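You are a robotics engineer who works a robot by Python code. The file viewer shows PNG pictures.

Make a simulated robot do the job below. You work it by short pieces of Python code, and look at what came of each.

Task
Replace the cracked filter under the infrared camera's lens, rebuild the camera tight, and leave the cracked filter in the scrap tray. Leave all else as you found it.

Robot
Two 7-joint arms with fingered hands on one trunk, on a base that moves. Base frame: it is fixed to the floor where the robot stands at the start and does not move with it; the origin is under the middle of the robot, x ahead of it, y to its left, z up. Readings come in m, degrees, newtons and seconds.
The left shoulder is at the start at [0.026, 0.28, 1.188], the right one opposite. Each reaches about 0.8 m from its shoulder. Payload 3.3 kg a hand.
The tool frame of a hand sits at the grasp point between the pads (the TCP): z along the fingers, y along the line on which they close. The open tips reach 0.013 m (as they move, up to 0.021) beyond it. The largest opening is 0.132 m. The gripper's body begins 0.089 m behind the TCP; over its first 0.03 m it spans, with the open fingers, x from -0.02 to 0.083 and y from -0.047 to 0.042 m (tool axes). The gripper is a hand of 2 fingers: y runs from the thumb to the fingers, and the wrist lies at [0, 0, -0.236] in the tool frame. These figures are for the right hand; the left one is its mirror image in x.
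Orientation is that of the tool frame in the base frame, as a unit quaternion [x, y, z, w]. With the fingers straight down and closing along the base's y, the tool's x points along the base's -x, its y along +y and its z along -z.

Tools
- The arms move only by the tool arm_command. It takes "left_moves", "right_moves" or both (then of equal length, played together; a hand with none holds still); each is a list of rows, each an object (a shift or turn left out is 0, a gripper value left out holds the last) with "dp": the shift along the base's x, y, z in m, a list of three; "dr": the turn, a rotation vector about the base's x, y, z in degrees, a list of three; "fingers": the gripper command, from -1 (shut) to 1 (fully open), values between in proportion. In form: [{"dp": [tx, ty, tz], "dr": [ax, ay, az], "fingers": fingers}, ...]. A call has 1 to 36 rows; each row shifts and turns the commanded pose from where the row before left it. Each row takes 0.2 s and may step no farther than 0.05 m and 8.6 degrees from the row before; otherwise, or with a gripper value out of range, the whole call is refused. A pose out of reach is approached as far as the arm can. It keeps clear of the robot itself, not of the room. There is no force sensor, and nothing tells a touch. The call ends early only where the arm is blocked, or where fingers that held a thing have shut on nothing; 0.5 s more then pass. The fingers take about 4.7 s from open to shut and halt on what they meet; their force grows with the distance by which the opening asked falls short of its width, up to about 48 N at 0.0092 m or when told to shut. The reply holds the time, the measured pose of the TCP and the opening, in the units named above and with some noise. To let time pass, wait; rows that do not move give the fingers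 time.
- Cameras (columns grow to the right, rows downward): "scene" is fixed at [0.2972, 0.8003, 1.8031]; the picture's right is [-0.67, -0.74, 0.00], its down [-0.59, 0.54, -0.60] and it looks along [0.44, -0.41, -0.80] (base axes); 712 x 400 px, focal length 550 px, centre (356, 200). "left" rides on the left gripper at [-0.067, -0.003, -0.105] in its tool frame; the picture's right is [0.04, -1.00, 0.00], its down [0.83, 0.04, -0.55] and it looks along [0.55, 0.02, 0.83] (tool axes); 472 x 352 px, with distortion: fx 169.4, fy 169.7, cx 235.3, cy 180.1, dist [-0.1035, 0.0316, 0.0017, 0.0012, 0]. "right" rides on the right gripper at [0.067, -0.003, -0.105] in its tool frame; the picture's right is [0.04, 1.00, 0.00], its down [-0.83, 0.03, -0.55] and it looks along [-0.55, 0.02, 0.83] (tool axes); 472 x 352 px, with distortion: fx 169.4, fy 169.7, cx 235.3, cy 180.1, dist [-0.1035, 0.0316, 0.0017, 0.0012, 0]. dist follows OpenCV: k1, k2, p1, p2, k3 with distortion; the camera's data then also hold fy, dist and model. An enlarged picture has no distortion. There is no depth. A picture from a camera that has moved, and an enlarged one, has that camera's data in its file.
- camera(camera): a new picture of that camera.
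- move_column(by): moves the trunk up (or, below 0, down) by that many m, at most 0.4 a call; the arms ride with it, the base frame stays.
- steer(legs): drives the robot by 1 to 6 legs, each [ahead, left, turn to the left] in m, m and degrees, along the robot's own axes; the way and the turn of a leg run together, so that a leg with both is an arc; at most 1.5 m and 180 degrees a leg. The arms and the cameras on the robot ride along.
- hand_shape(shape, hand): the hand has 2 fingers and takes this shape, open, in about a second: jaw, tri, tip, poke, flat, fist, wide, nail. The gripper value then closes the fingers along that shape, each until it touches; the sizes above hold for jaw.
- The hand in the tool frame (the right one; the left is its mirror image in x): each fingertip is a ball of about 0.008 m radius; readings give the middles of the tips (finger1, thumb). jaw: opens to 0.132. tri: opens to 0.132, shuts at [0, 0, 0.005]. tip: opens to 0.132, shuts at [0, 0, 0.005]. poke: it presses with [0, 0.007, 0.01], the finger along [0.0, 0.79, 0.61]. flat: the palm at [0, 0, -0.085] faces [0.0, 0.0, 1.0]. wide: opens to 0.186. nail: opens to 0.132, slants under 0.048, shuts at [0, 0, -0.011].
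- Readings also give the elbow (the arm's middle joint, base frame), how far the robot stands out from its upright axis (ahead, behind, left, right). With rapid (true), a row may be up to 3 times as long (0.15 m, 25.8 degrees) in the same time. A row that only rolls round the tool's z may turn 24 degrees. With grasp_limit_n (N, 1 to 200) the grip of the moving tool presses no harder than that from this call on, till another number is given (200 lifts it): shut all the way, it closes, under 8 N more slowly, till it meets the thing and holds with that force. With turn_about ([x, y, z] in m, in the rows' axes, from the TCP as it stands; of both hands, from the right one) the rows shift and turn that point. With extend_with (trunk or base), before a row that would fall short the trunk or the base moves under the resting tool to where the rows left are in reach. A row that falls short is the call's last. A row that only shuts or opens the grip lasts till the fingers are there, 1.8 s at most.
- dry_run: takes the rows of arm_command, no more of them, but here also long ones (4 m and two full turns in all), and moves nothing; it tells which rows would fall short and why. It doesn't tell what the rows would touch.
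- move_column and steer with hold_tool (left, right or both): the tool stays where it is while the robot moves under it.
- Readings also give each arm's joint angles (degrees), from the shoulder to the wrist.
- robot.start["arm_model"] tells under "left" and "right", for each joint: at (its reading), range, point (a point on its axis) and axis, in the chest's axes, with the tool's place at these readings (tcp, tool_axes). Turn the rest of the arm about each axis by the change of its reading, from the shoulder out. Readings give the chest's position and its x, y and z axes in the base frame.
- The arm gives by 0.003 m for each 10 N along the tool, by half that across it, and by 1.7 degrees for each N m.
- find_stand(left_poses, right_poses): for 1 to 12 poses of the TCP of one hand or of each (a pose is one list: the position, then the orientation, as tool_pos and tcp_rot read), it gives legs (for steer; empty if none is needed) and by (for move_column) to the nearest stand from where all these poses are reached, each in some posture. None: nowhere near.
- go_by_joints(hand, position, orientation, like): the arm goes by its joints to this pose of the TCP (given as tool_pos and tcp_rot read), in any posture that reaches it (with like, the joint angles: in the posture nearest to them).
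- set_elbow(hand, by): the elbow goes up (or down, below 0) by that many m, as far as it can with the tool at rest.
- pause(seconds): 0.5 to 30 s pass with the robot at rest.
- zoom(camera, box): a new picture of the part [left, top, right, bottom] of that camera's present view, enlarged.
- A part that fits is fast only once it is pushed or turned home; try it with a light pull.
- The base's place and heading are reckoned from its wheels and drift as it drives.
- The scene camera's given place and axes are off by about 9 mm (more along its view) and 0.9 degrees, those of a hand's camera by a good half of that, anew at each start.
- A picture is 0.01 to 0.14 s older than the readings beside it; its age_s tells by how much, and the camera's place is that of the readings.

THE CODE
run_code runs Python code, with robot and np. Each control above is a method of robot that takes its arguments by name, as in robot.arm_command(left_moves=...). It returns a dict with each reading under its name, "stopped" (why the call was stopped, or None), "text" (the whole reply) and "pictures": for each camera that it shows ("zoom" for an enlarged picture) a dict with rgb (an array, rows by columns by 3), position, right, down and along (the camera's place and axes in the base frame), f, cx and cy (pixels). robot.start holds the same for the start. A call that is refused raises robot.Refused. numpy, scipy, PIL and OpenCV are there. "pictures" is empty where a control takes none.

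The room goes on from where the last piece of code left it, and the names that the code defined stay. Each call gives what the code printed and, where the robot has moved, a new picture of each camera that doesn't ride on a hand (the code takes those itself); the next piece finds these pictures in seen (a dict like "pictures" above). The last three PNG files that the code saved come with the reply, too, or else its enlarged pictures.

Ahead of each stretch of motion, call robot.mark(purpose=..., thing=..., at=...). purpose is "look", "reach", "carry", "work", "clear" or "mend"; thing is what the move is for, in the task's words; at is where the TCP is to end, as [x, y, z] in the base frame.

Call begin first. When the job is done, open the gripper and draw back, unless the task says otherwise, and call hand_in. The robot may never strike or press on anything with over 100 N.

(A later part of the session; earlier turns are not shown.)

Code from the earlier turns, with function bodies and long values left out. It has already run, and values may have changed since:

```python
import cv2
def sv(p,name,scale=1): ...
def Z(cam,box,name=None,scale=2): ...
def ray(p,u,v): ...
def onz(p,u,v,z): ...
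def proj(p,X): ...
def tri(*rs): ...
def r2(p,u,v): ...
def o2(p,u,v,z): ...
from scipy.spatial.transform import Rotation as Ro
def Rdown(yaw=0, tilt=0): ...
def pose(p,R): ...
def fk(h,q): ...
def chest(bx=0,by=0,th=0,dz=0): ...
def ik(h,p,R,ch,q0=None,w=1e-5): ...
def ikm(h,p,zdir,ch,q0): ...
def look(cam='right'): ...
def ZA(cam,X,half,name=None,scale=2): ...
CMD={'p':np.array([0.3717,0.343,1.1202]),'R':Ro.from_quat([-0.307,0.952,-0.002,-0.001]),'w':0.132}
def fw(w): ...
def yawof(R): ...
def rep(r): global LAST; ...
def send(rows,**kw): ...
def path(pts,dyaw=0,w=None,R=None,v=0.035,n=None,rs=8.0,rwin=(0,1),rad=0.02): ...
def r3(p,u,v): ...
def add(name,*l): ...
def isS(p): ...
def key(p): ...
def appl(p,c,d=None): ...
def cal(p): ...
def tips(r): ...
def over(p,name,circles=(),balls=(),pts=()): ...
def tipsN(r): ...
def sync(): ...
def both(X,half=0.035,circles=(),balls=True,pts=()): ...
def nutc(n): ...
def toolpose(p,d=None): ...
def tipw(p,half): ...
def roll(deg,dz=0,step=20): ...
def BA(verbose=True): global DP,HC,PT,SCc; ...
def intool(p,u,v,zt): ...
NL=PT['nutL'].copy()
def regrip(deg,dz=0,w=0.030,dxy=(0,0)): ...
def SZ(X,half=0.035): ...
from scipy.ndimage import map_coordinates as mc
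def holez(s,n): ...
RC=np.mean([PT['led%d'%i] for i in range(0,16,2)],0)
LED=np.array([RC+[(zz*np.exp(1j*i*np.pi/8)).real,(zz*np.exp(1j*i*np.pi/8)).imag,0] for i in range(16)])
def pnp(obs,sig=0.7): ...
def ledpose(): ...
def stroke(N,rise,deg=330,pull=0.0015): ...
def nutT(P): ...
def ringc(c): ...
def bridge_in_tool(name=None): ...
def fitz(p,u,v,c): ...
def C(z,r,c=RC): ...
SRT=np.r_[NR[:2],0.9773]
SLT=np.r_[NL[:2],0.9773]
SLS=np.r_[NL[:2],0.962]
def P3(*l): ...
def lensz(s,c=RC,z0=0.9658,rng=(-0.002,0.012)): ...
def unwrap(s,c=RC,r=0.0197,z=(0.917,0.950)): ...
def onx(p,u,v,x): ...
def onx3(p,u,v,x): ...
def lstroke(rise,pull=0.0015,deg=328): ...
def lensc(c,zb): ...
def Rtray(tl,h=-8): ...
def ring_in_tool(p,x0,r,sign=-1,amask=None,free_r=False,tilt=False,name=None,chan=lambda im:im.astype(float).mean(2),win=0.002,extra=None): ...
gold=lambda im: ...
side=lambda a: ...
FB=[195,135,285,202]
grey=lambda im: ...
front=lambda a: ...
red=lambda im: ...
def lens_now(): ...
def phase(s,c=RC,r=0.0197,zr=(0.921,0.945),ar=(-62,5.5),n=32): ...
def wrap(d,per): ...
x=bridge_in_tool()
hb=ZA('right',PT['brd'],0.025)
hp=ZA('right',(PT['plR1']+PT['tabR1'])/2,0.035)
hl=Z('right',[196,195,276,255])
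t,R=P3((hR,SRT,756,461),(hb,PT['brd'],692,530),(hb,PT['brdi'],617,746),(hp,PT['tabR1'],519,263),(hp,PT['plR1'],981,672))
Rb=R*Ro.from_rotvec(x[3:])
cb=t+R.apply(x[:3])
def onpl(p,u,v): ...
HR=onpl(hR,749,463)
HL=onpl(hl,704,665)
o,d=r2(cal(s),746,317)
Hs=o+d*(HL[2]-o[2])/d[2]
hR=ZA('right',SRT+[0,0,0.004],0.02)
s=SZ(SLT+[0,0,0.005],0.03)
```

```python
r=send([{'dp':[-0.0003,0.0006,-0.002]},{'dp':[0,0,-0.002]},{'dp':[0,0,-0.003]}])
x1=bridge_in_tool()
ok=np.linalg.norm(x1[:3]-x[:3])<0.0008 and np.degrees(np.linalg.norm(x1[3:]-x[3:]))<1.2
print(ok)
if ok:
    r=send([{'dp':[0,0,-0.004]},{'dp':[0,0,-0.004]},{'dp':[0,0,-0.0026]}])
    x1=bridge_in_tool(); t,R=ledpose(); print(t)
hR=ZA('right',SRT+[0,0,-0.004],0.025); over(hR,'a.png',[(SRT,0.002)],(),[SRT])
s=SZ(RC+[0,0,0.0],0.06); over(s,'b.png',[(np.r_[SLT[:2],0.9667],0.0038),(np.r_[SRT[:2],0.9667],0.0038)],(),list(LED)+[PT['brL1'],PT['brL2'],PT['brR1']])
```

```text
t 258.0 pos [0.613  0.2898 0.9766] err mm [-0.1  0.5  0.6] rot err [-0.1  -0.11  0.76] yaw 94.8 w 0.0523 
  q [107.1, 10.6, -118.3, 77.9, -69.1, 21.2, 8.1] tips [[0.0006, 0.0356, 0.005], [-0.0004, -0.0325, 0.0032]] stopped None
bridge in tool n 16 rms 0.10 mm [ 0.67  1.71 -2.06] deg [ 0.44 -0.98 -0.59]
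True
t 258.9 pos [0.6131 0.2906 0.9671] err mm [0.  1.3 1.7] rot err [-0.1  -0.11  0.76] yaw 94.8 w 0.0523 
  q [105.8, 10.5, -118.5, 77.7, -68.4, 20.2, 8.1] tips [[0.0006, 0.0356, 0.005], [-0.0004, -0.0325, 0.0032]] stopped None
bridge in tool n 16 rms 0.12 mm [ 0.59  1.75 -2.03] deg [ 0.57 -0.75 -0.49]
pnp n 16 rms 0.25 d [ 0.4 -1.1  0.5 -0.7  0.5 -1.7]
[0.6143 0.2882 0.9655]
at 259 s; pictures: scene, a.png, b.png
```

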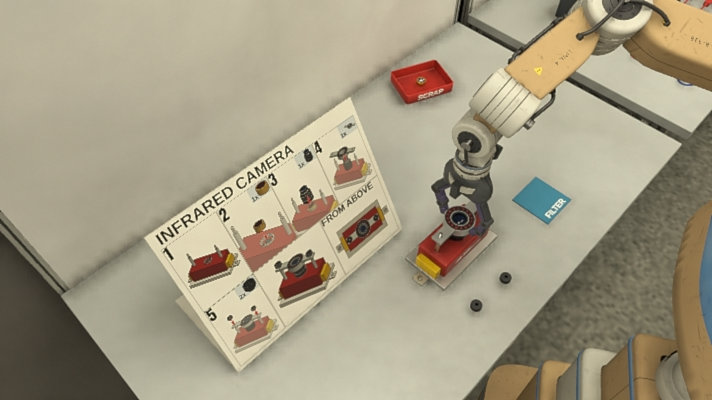

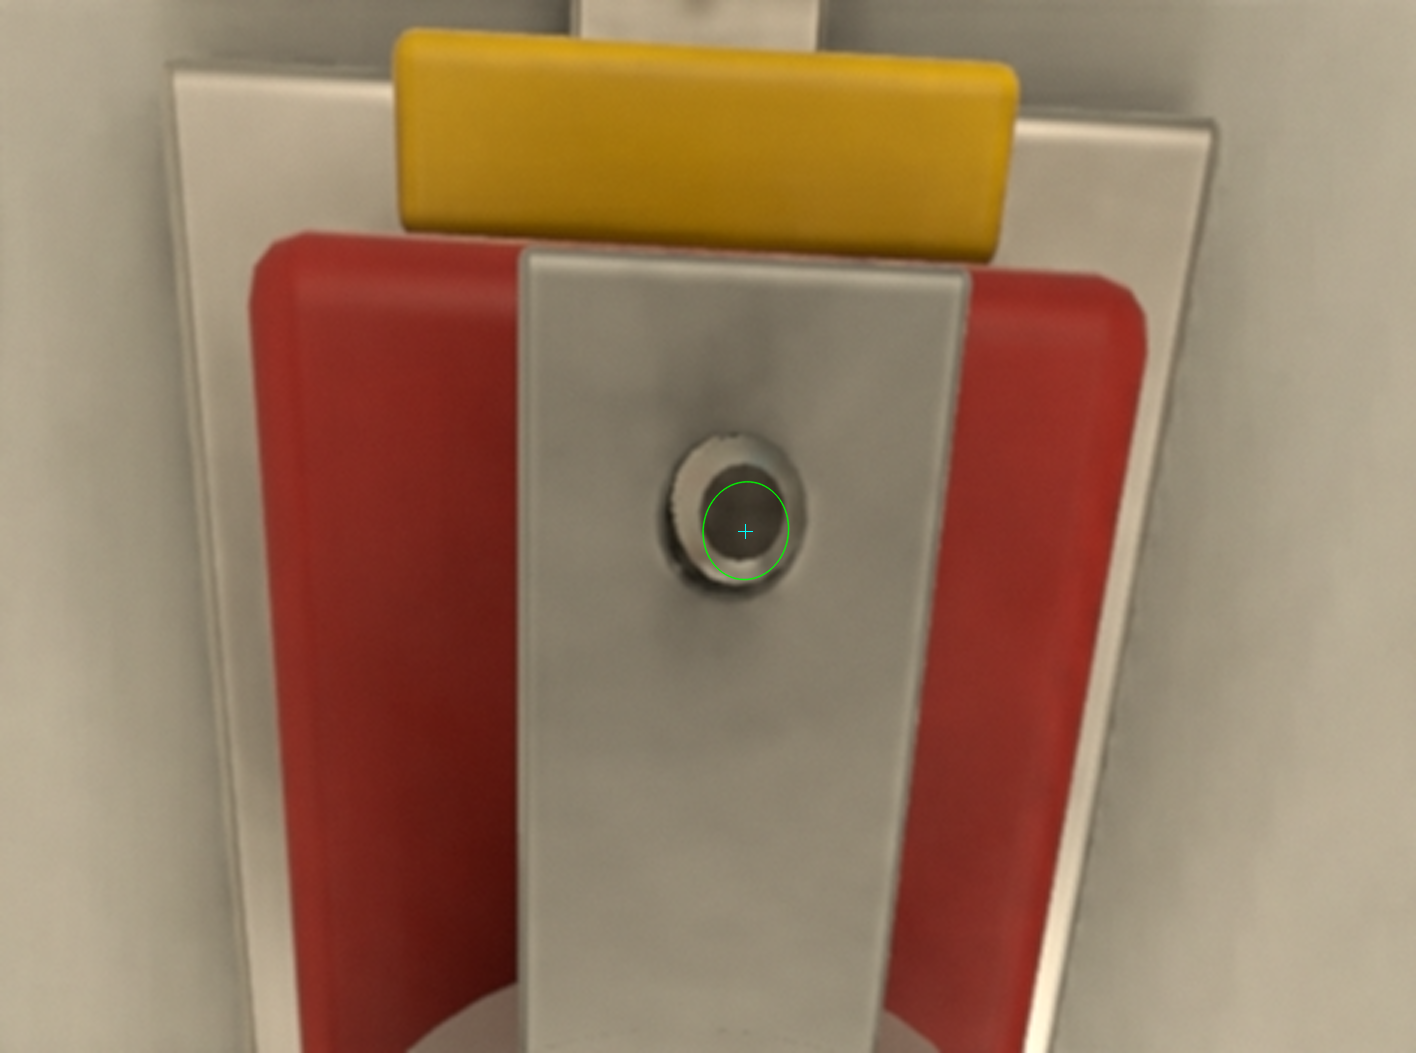

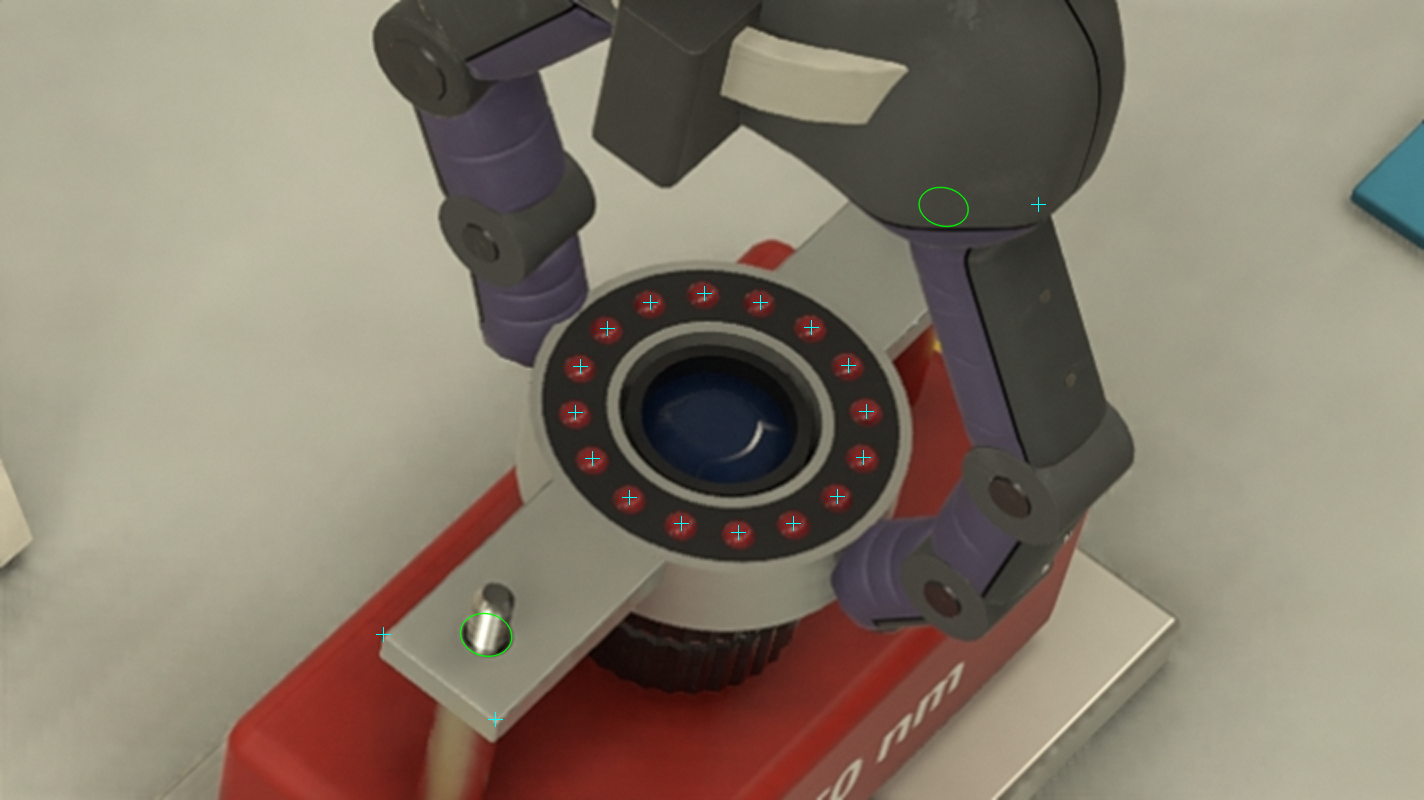

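```python
def holexy(s,n,rng=0.004):
    q=cal(s); g=cv2.GaussianBlur(s['rgb'].astype(float).mean(2),(0,0),1.0)
    a=np.linspace(0,2*np.pi,60,endpoint=False)[:,None]; e=np.cos(a)*[1,0,0]+np.sin(a)*[0,1,0]; best=[]
    for dx in np.arange(-rng,rng,0.0001):
        for dy in np.arange(-rng,rng,0.0001):
            c=n+[dx,dy,0]; i=proj(q,c+0.0031*e)-.5; o=proj(q,c+0.0035*e)-.5
            best.append((np.clip(mc(g,o.T[::-1],order=1)-mc(g,i.T[::-1],order=1),0,30).mean(),dx,dy))
    b=max(best); return n+[b[1],b[2],0]
N1=np.array([0.4945,0.347,0.8755]); N2=np.array([0.497,0.261,0.8755])
s1=SZ(N1,0.03); s2=SZ(N2,0.03); N1=holexy(s1,N1); N2=holexy(s2,N2); print(N1,N2)
over(s1,'a.png',nutc(N1)); over(s2,'b.png',nutc(N2))
CMD['p']=t.copy()
p0=CMD['p']
rows=path([[p0[0],p0[1],1.01],[N1[0],N1[1],1.01],[N1[0],N1[1],0.898]],dyaw=150,R=Rdown(245),v=0.035,rs=8.5,rwin=(0.1,0.95),rad=0.03)
print(len(rows)); print(robot.dry_run(right_moves=rows)['text'])
```

```text
[0.4944 0.347  0.8755] [0.4974 0.2615 0.8755]
27
every row is in reach
right fingertips at the last pose, as now bent (base frame): [[0.525, 0.334, 0.893], [0.463, 0.362, 0.894]]
at 259 s; pictures: scene, a.png, b.png
```

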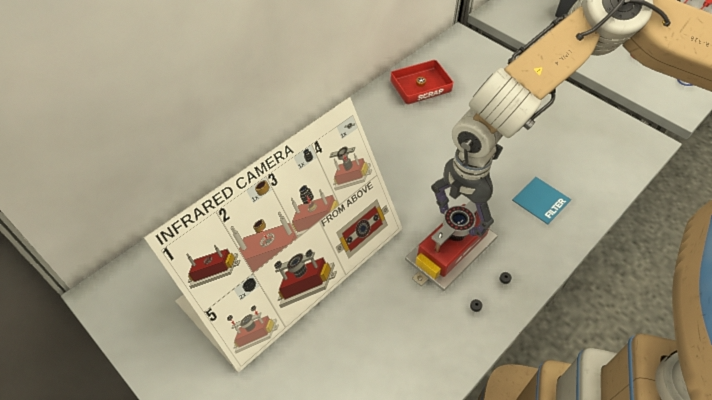

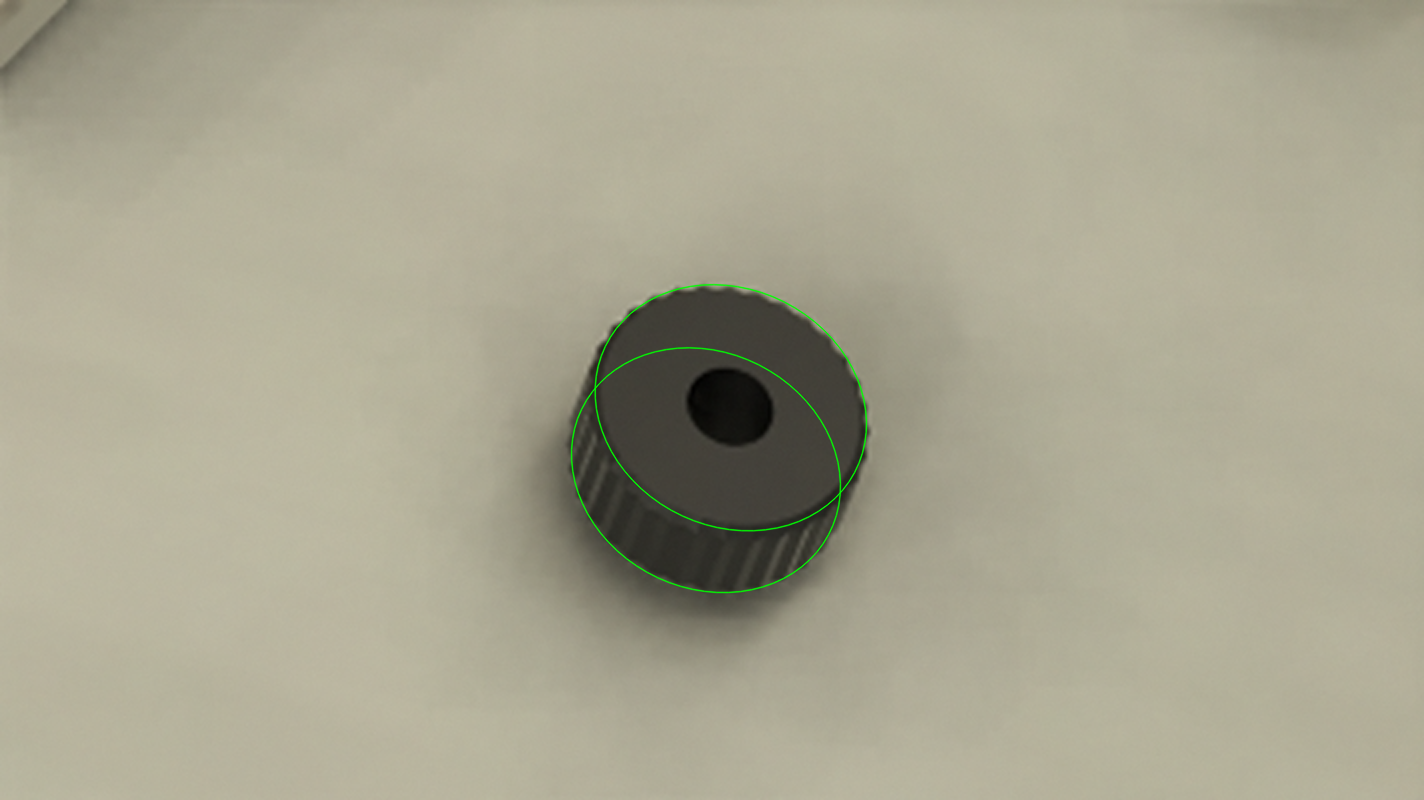

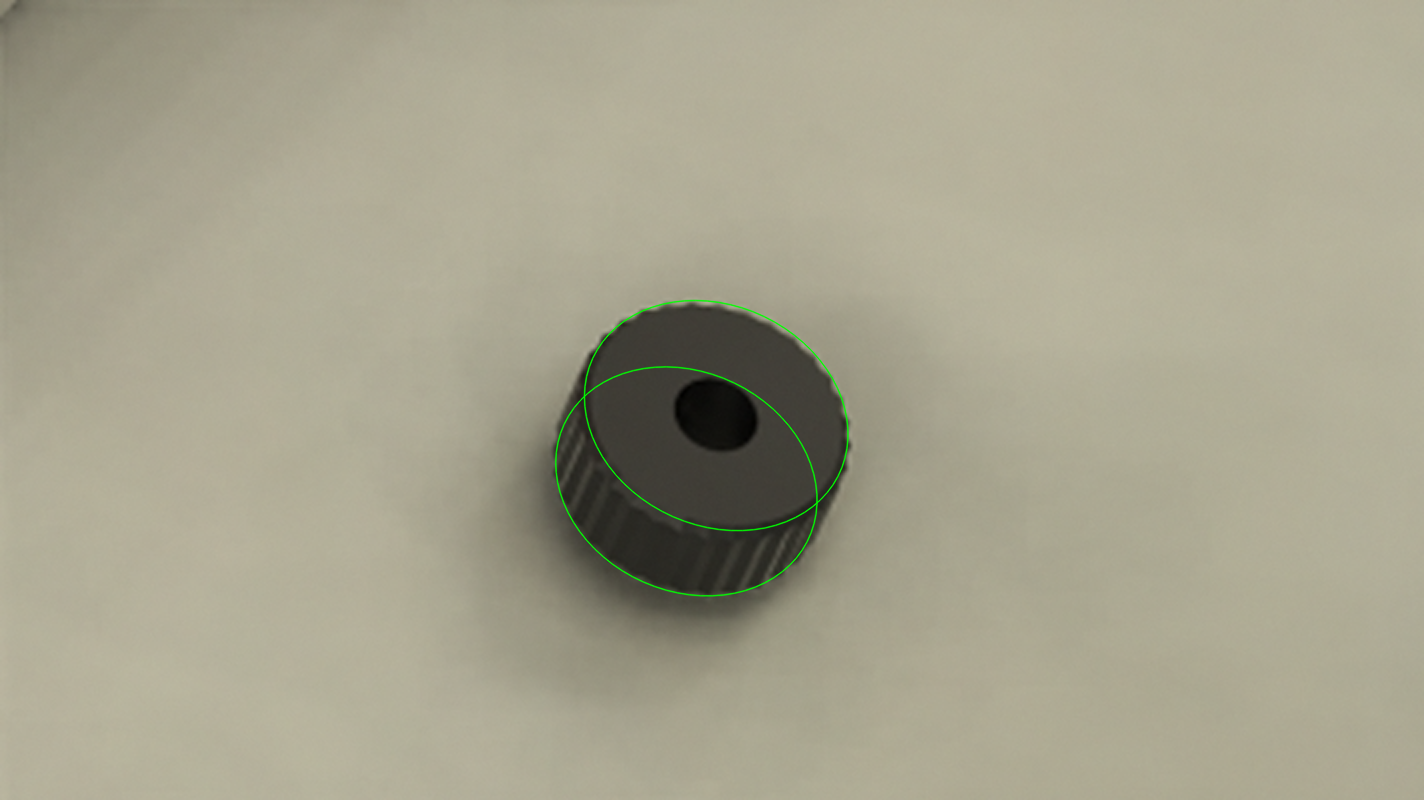

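```python
robot.mark(purpose='clear',thing='LED ring bridge',at=[float(p0[0]),float(p0[1]),1.0])
r=send([{'fingers':fw(0.068)}])
robot.mark(purpose='reach',thing='thumb nut',at=[float(N1[0]),float(N1[1]),0.876])
p0=CMD['p'].copy()
rows=path([[p0[0],p0[1],1.01],[N1[0],N1[1],1.01],[N1[0],N1[1],0.892]],dyaw=150,R=Rdown(245),v=0.035,rs=8.5,rwin=(0.1,0.95),rad=0.03)
for w in rows[7:]: w['fingers']=fw(0.036)
r=send(rows)
h,s=both(N1,circles=nutc(N1),balls=False)
t,R=toolpose(h,np.zeros(6)); x0=R.inv().apply(N1-t); print(x0)
xn=ring_in_tool(h,x0,0.0033,sign=1,free_r=True,name='c.png')
```

```text
t 260.2 pos [0.6132 0.2907 0.9673] err mm [-1.1  2.5  1.8] rot err [-0.1  -0.11  0.76] yaw 94.8 w 0.0683 
  q [105.9, 10.5, -118.5, 77.8, -68.4, 20.1, 8.2] tips [[0.0001, 0.0431, 0.0053], [0.0006, -0.0432, 0.0041]] stopped None
t 265.8 pos [0.4949 0.3479 0.893 ] err mm [0.5 0.9 1. ] rot err [-0.61 -0.11  0.5 ] yaw -114.5 w 0.0353 
  q [101.2, -9.0, -126.6, 79.7, -54.1, 16.8, -119.0] tips [[-0.0002, 0.0255, 0.0045], [-0.0001, -0.0266, 0.005]] stopped None
[0.0001 0.0015 0.0178]
ring in tool mm [-1.63  1.85 17.83  3.28] tilt [0. 0.] mad 0.04
at 266 s; pictures: scene, a.png, b.png, c.png
```

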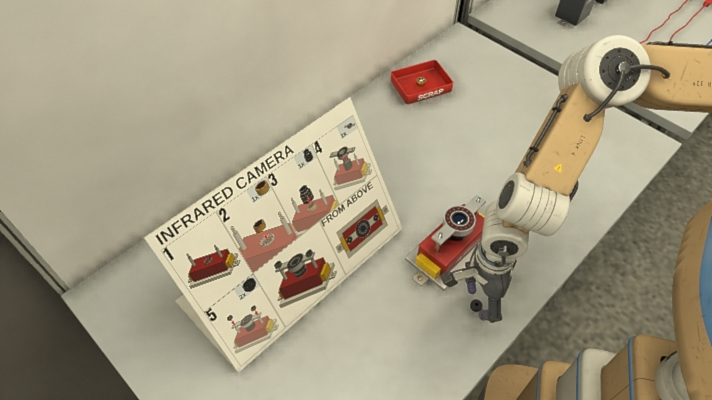

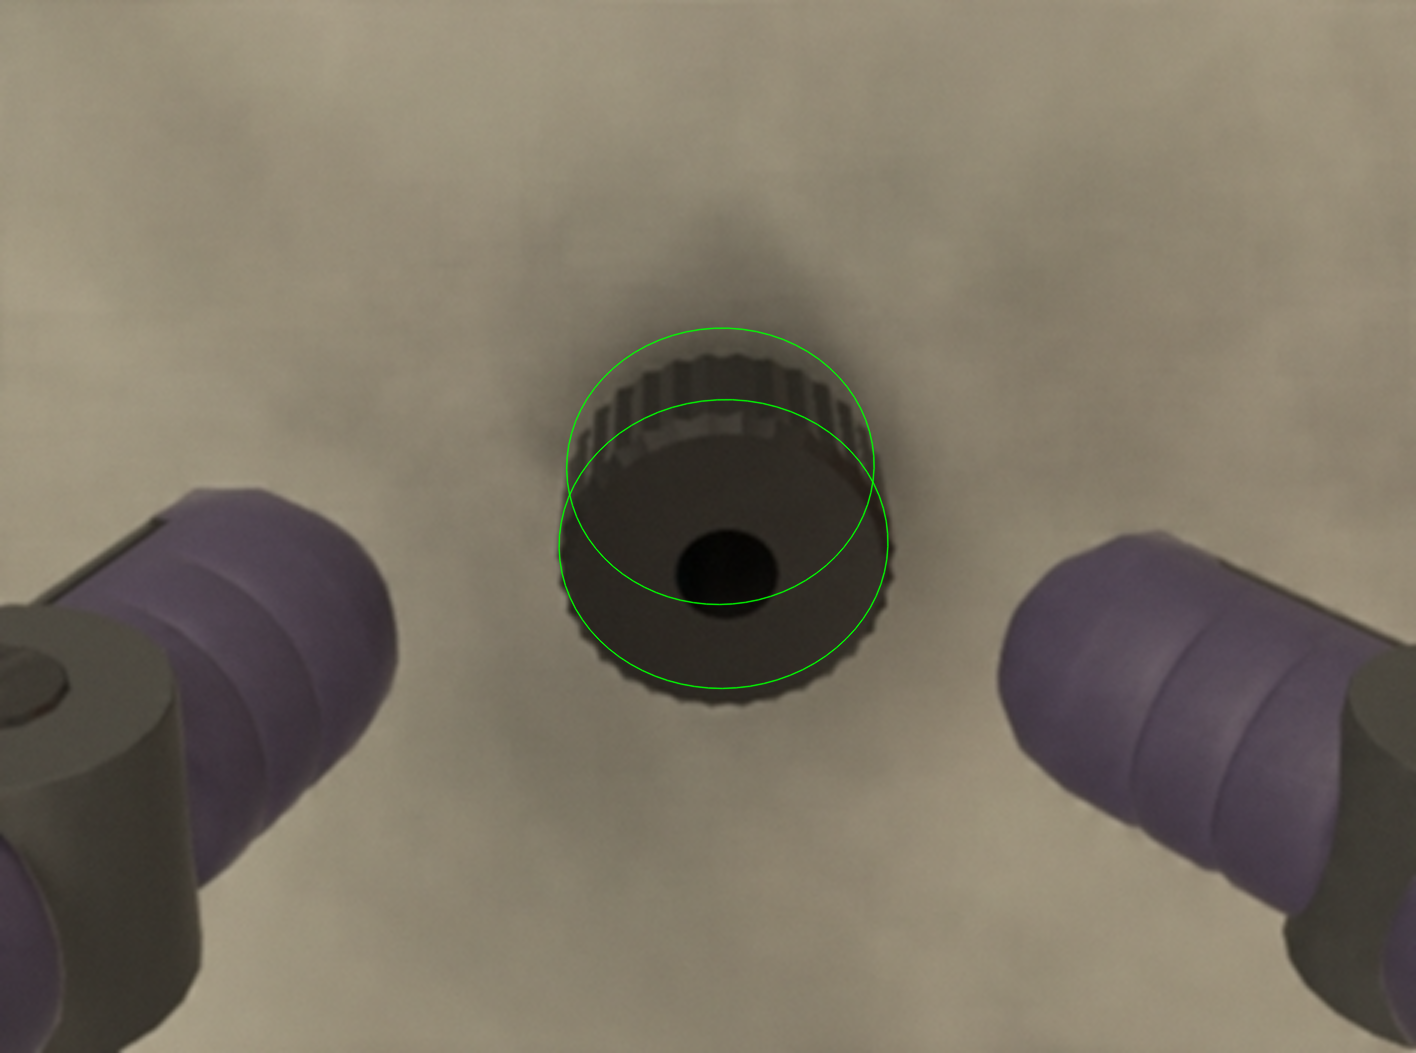

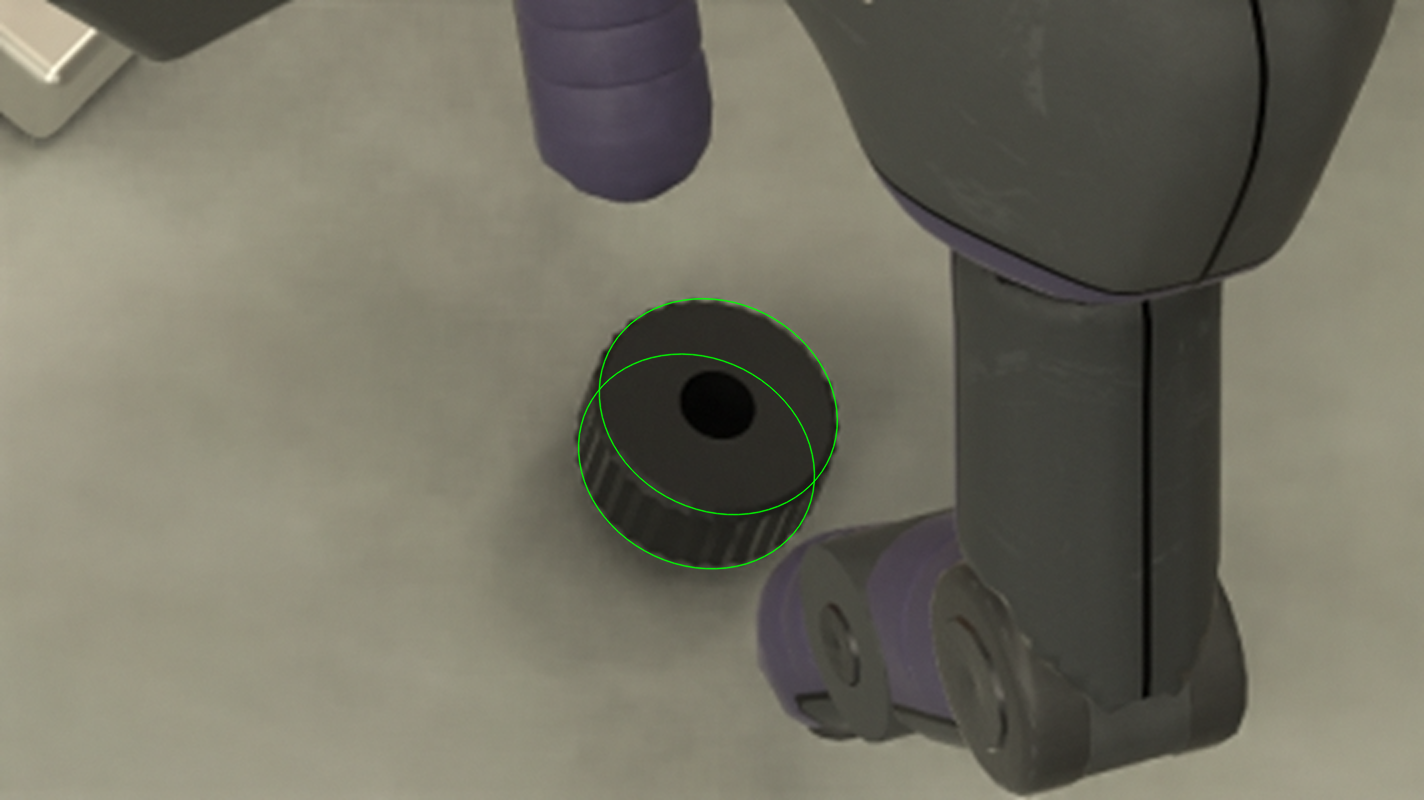

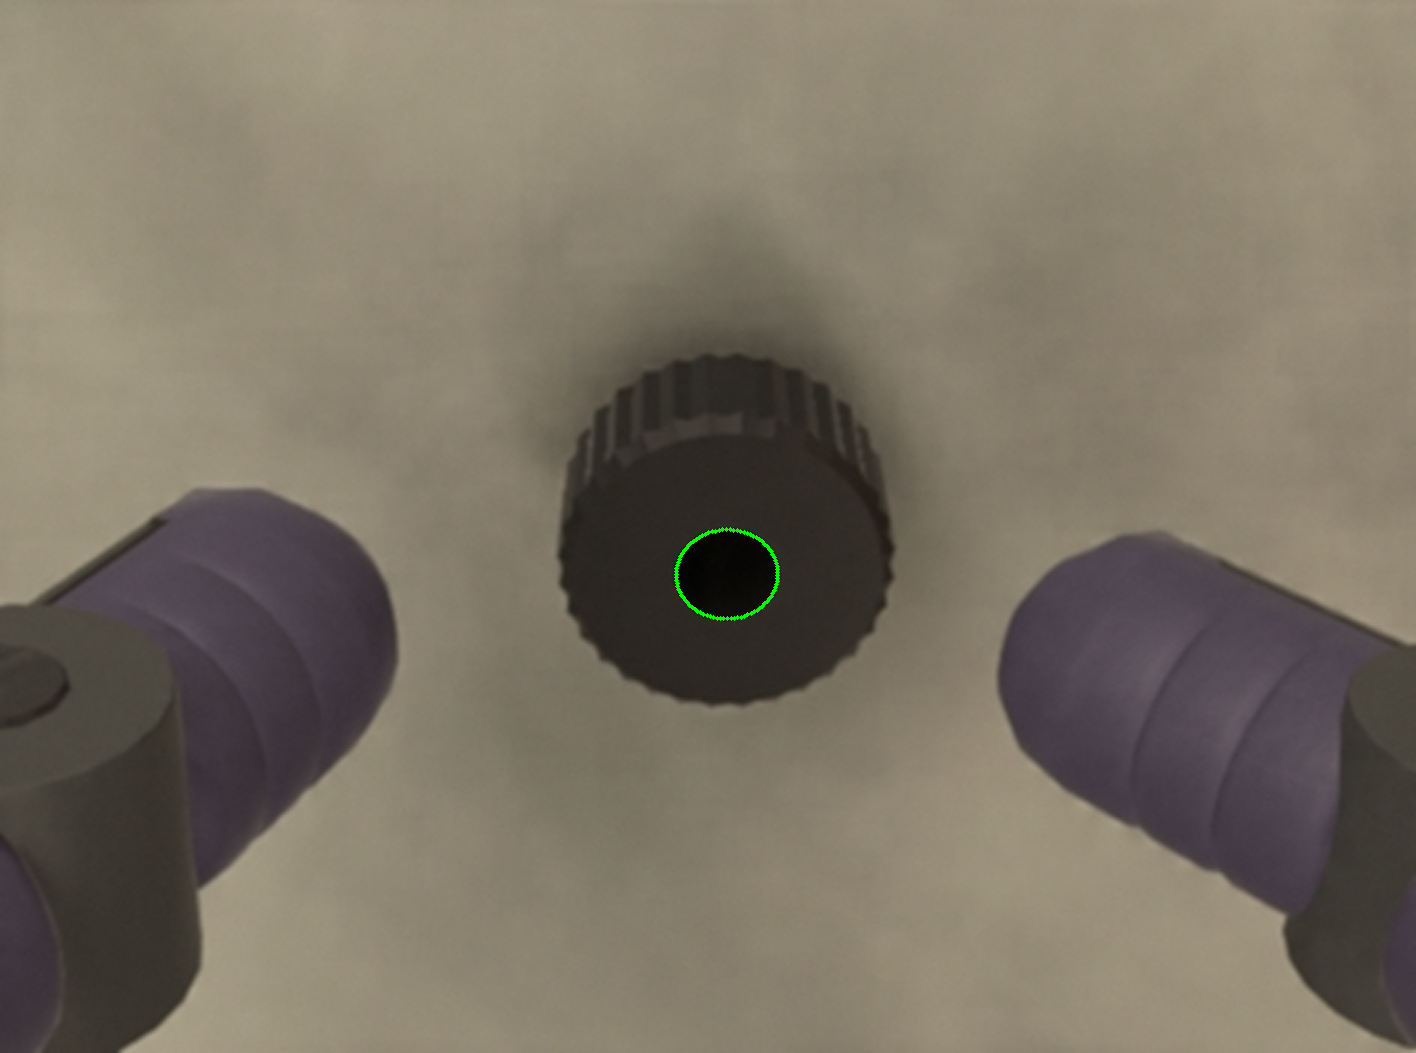

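```python
def holeuv(p,X,r=0.0033,win=0.002):
    t,R=toolpose(p,np.zeros(6)); xx=ring_in_tool(p,R.inv().apply(X-t),r,sign=1,free_r=True,win=win)
    return proj(appl(p,HC),t+R.apply(xx[:3]))
hf=look('right')[1]; over(hf,'a.png',(),(),[N1,N2,PT['plL1'],PT['plL2'],PT['plR1'],PT['tabL1'],PT['tabL2'],PT['brd']])
hp=ZA('right',(PT['plL1']+PT['tabL2'])/2,0.035); over(hp,'b.png',(),(),[PT['plL1'],PT['tabL1'],PT['tabL2']])
```

```text
at 266 s; pictures: a.png, b.png
```

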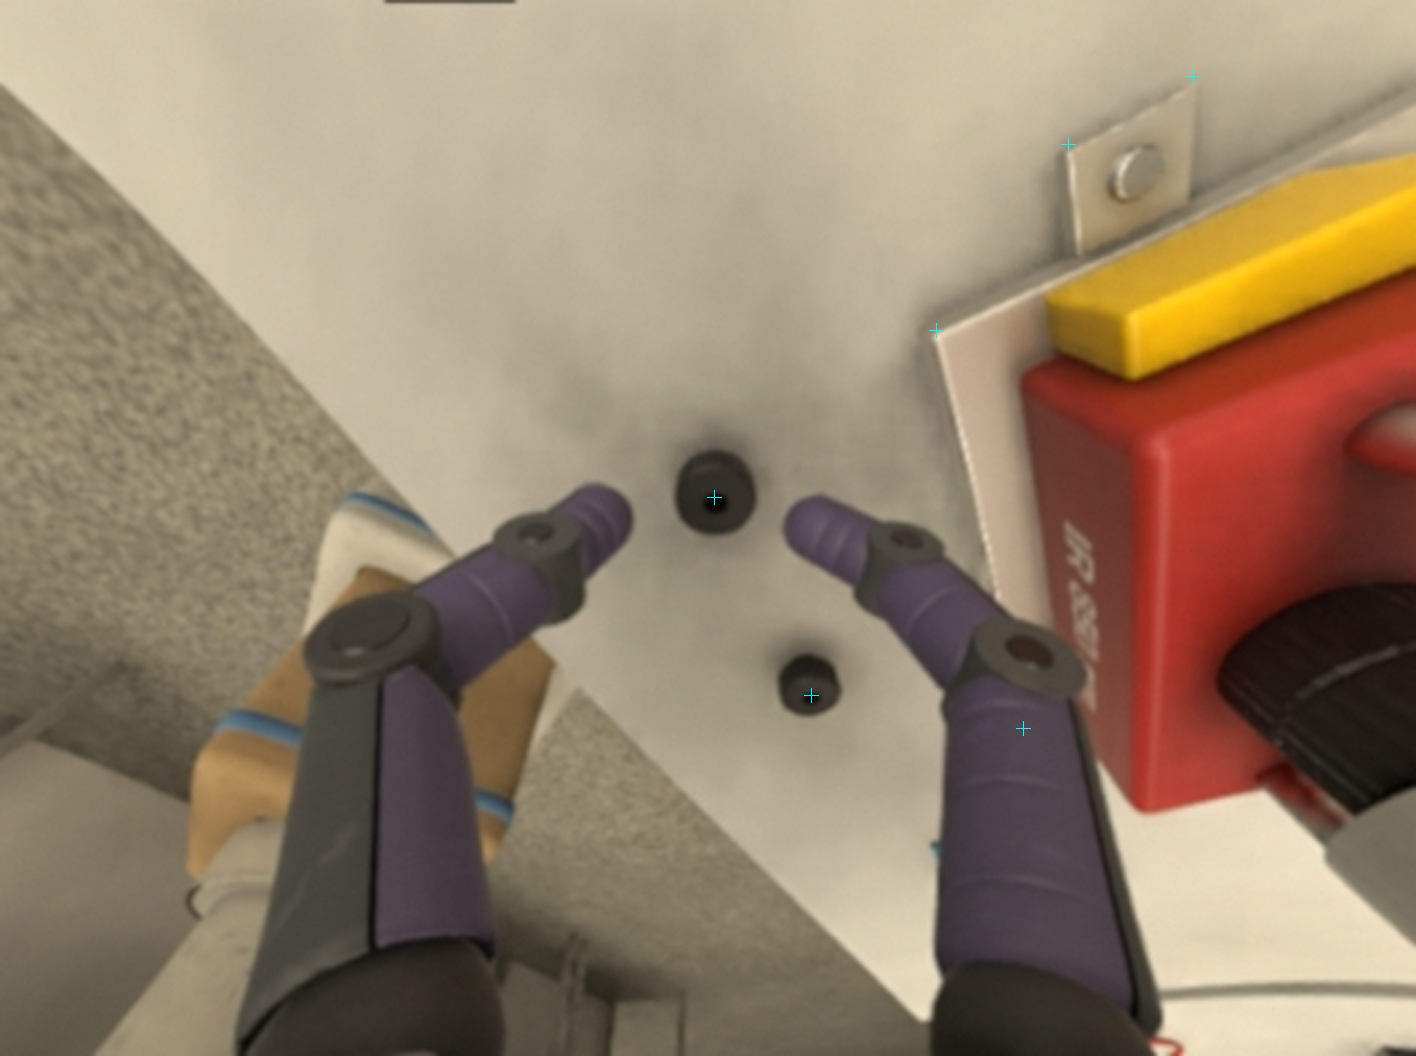

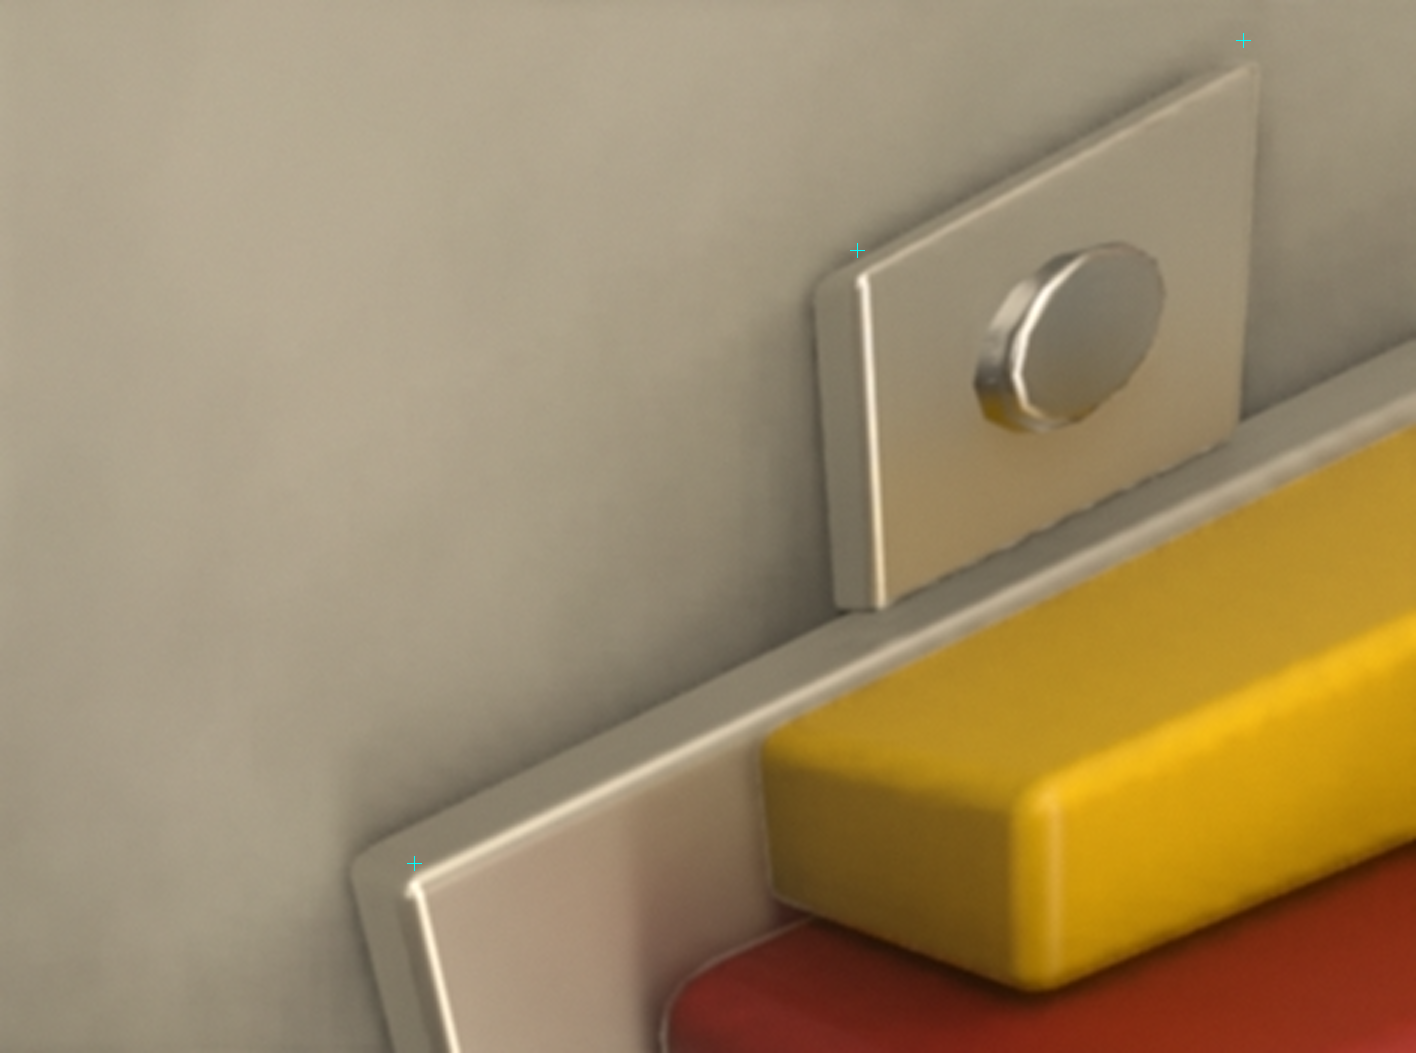

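```python
h2=ZA('right',N2,0.03); u1=holeuv(h,N1)*3; u2=holeuv(h2,N2)*3
t,R=P3((h,N1,*u1),(h2,N2,*u2),(hp,PT['plL1'],415,884),(hp,PT['tabL1'],862,275),(hp,PT['tabL2'],1255,63))
print(t,R.apply([0,0,1])); CMD['p']=t.copy()
tg=N1+[0,0,0.0007]; e=tg-t; print(e)
assert np.abs(e[:2]).max()<0.004 and -0.019<e[2]<-0.014
r=send([{'dp':[e[0],e[1],e[2]*0.45],'dr':[0.4,0,0]},{'dp':[0,0,e[2]*0.35]},{'dp':[0,0,e[2]*0.2]},{'dp':[0,0,0]},{'fingers':-1}],grasp_limit_n=25)
hn=Z('right',FB); xn=ring_in_tool(hn,np.array([0,0.001,0.0007]),0.00328,sign=1,free_r=True,name='a.png',extra=[(0.001,0.01065),(0.011,0.01065)])
s=SZ(N1,0.03); over(s,'b.png',nutc(N1))
```

```text
ring in tool mm [-1.63  1.85 17.83  3.28] tilt [0. 0.] mad 0.04
ring in tool mm [-78.11  40.09  18.77   3.25] tilt [0. 0.] mad 0.12
pnp n 5 rms 0.88 d [ 0.6  1.5 -0.9 -2.2  2.9  0.3]
[0.4933 0.349  0.8927] [-0.0034 -0.0133 -0.9999]
[ 0.0011 -0.002  -0.0165]
t 267.8 pos [0.4936 0.3462 0.8756] err mm [-0.8 -0.8 -0.6] rot err [-0.3   0.06  0.51] yaw -114.5 w 0.0187 
  q [97.7, -7.9, -125.5, 78.9, -55.0, 13.4, -120.8] tips [[0.0, 0.0153, 0.0045], [0.0005, -0.0149, 0.0035]] stopped None
ring in tool mm [-0.18  0.47  0.7   3.35] tilt [0. 0.] mad 0.05
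at 268 s; pictures: scene, a.png, b.png
```

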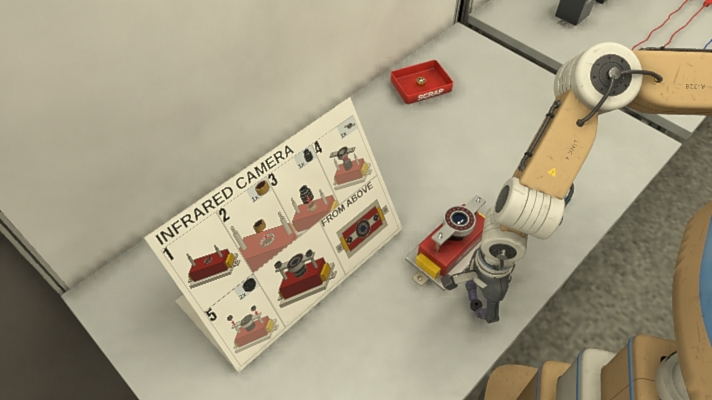

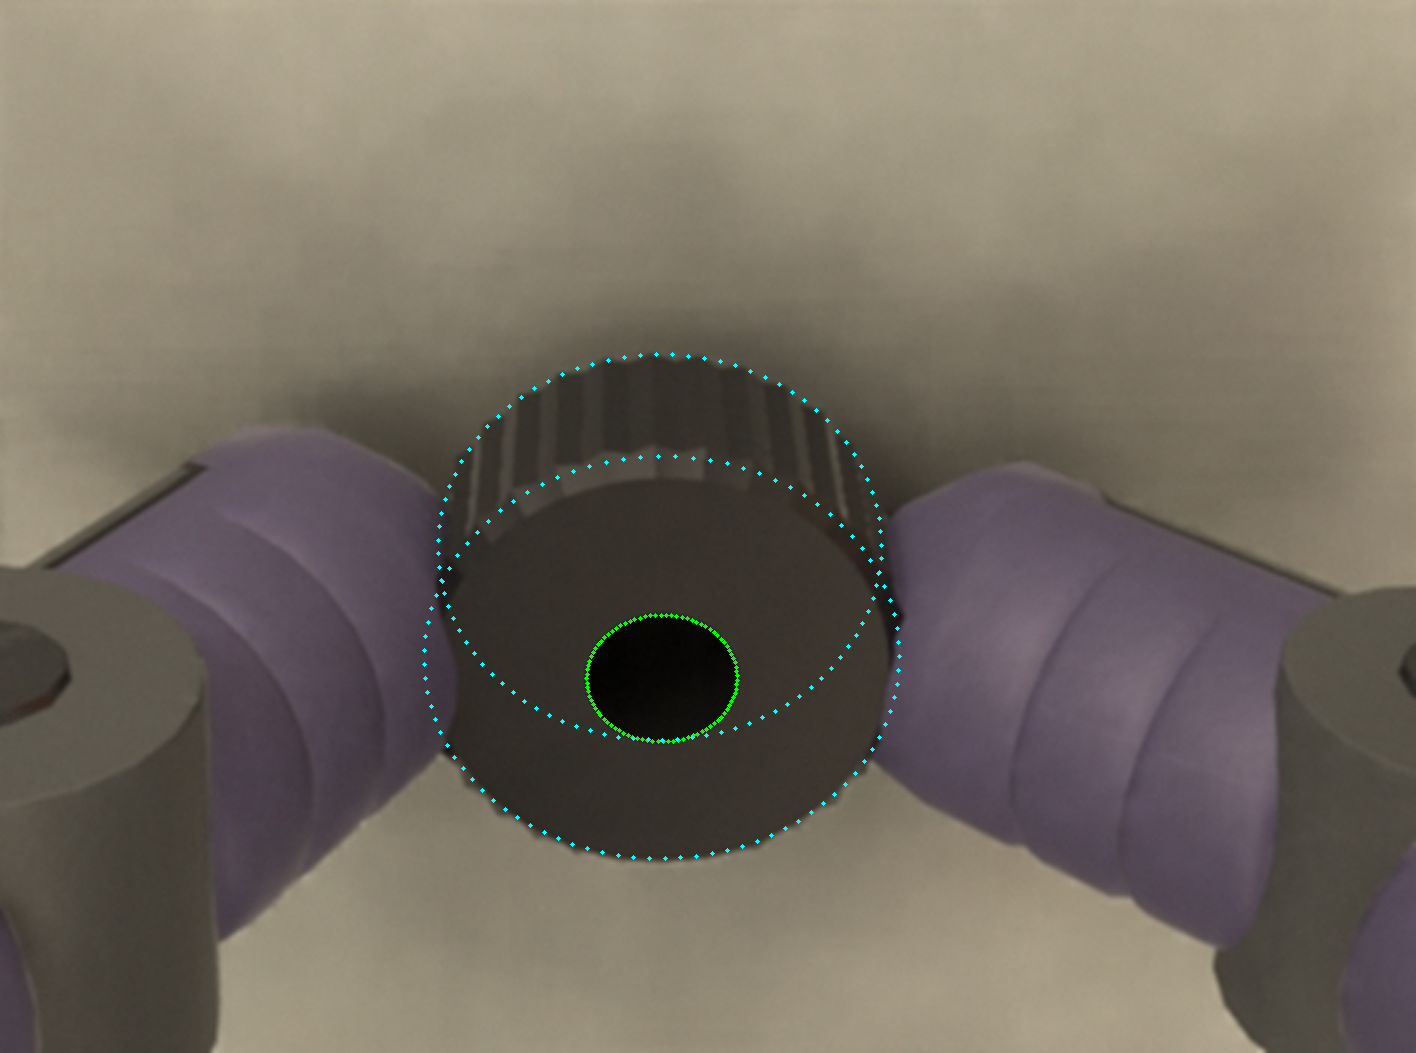

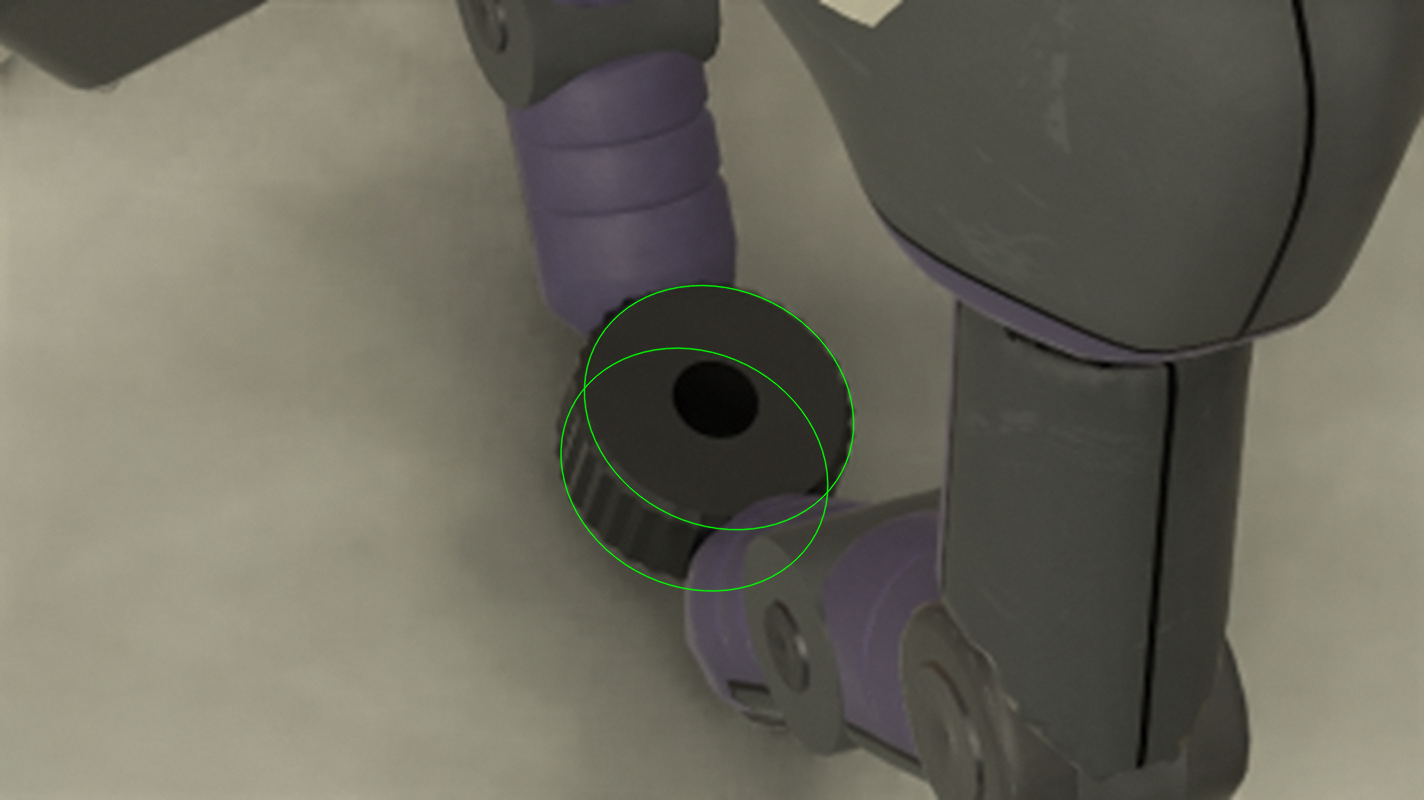

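```python
Rg=Ro.from_euler('z',23,degrees=True)*CMD['R']
tg=NL-Rg.apply(xn[:3]); tg[2]=0.998
robot.mark(purpose='carry',thing='thumb nut',at=[float(tg[0]),float(tg[1]),0.987])
p0=CMD['p'].copy(); rows=[{'dp':[0,0,0.008]}]; CMD['p']=p0+[0,0,0.008]
rows+=path([[p0[0],p0[1],1.012],[tg[0],tg[1],1.012],tg],R=Rg,v=0.032,rad=0.035); CMD['p']=p0
r=send(rows)
def nutpose(N,z0=0.0007,show=True):
    hn=Z('right',FB); xn=ring_in_tool(hn,np.array([0,0.0006,z0]),0.0033,sign=1,free_r=True,name='a.png' if show else None,extra=[(0.001,0.01065),(0.011,0.01065)])
    t,R=ledpose(); c=t+R.apply(xn[:3]); print('tcp',t,'axis',R.apply([0,0,1]),'nut top rel',((c-N)*1000).round(2))
    s=SZ(N,0.03)
    if show: over(s,'b.png',nutc(c)+[(c,0.0033)])
    return c,t,R,hn,s,xn
c,t,R,hn,s,xn=nutpose(NL)
```

```text
t 270.5 pos [0.6068 0.3441 0.9967] err mm [-0.3  0.6 -1.3] rot err [-0.37  0.01  0.22] yaw -91.8 w 0.0183 
  q [113.9, -3.4, -133.7, 67.4, -54.9, 38.0, -158.8] tips [[0.0, 0.0153, 0.0045], [0.0005, -0.0149, 0.0035]] stopped None
ring in tool mm [-0.51  0.63  0.7   3.35] tilt [0. 0.] mad 0.08
pnp n 16 rms 0.24 d [ 0.6 -0.9  0.5 -0.5 -0.7 -1.3]
tcp [0.6077 0.3438 0.9973] axis [-0.003  -0.0013 -1.    ] nut top rel [ 0.73  0.02 14.33]
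at 270 s; pictures: scene, a.png, b.png
```

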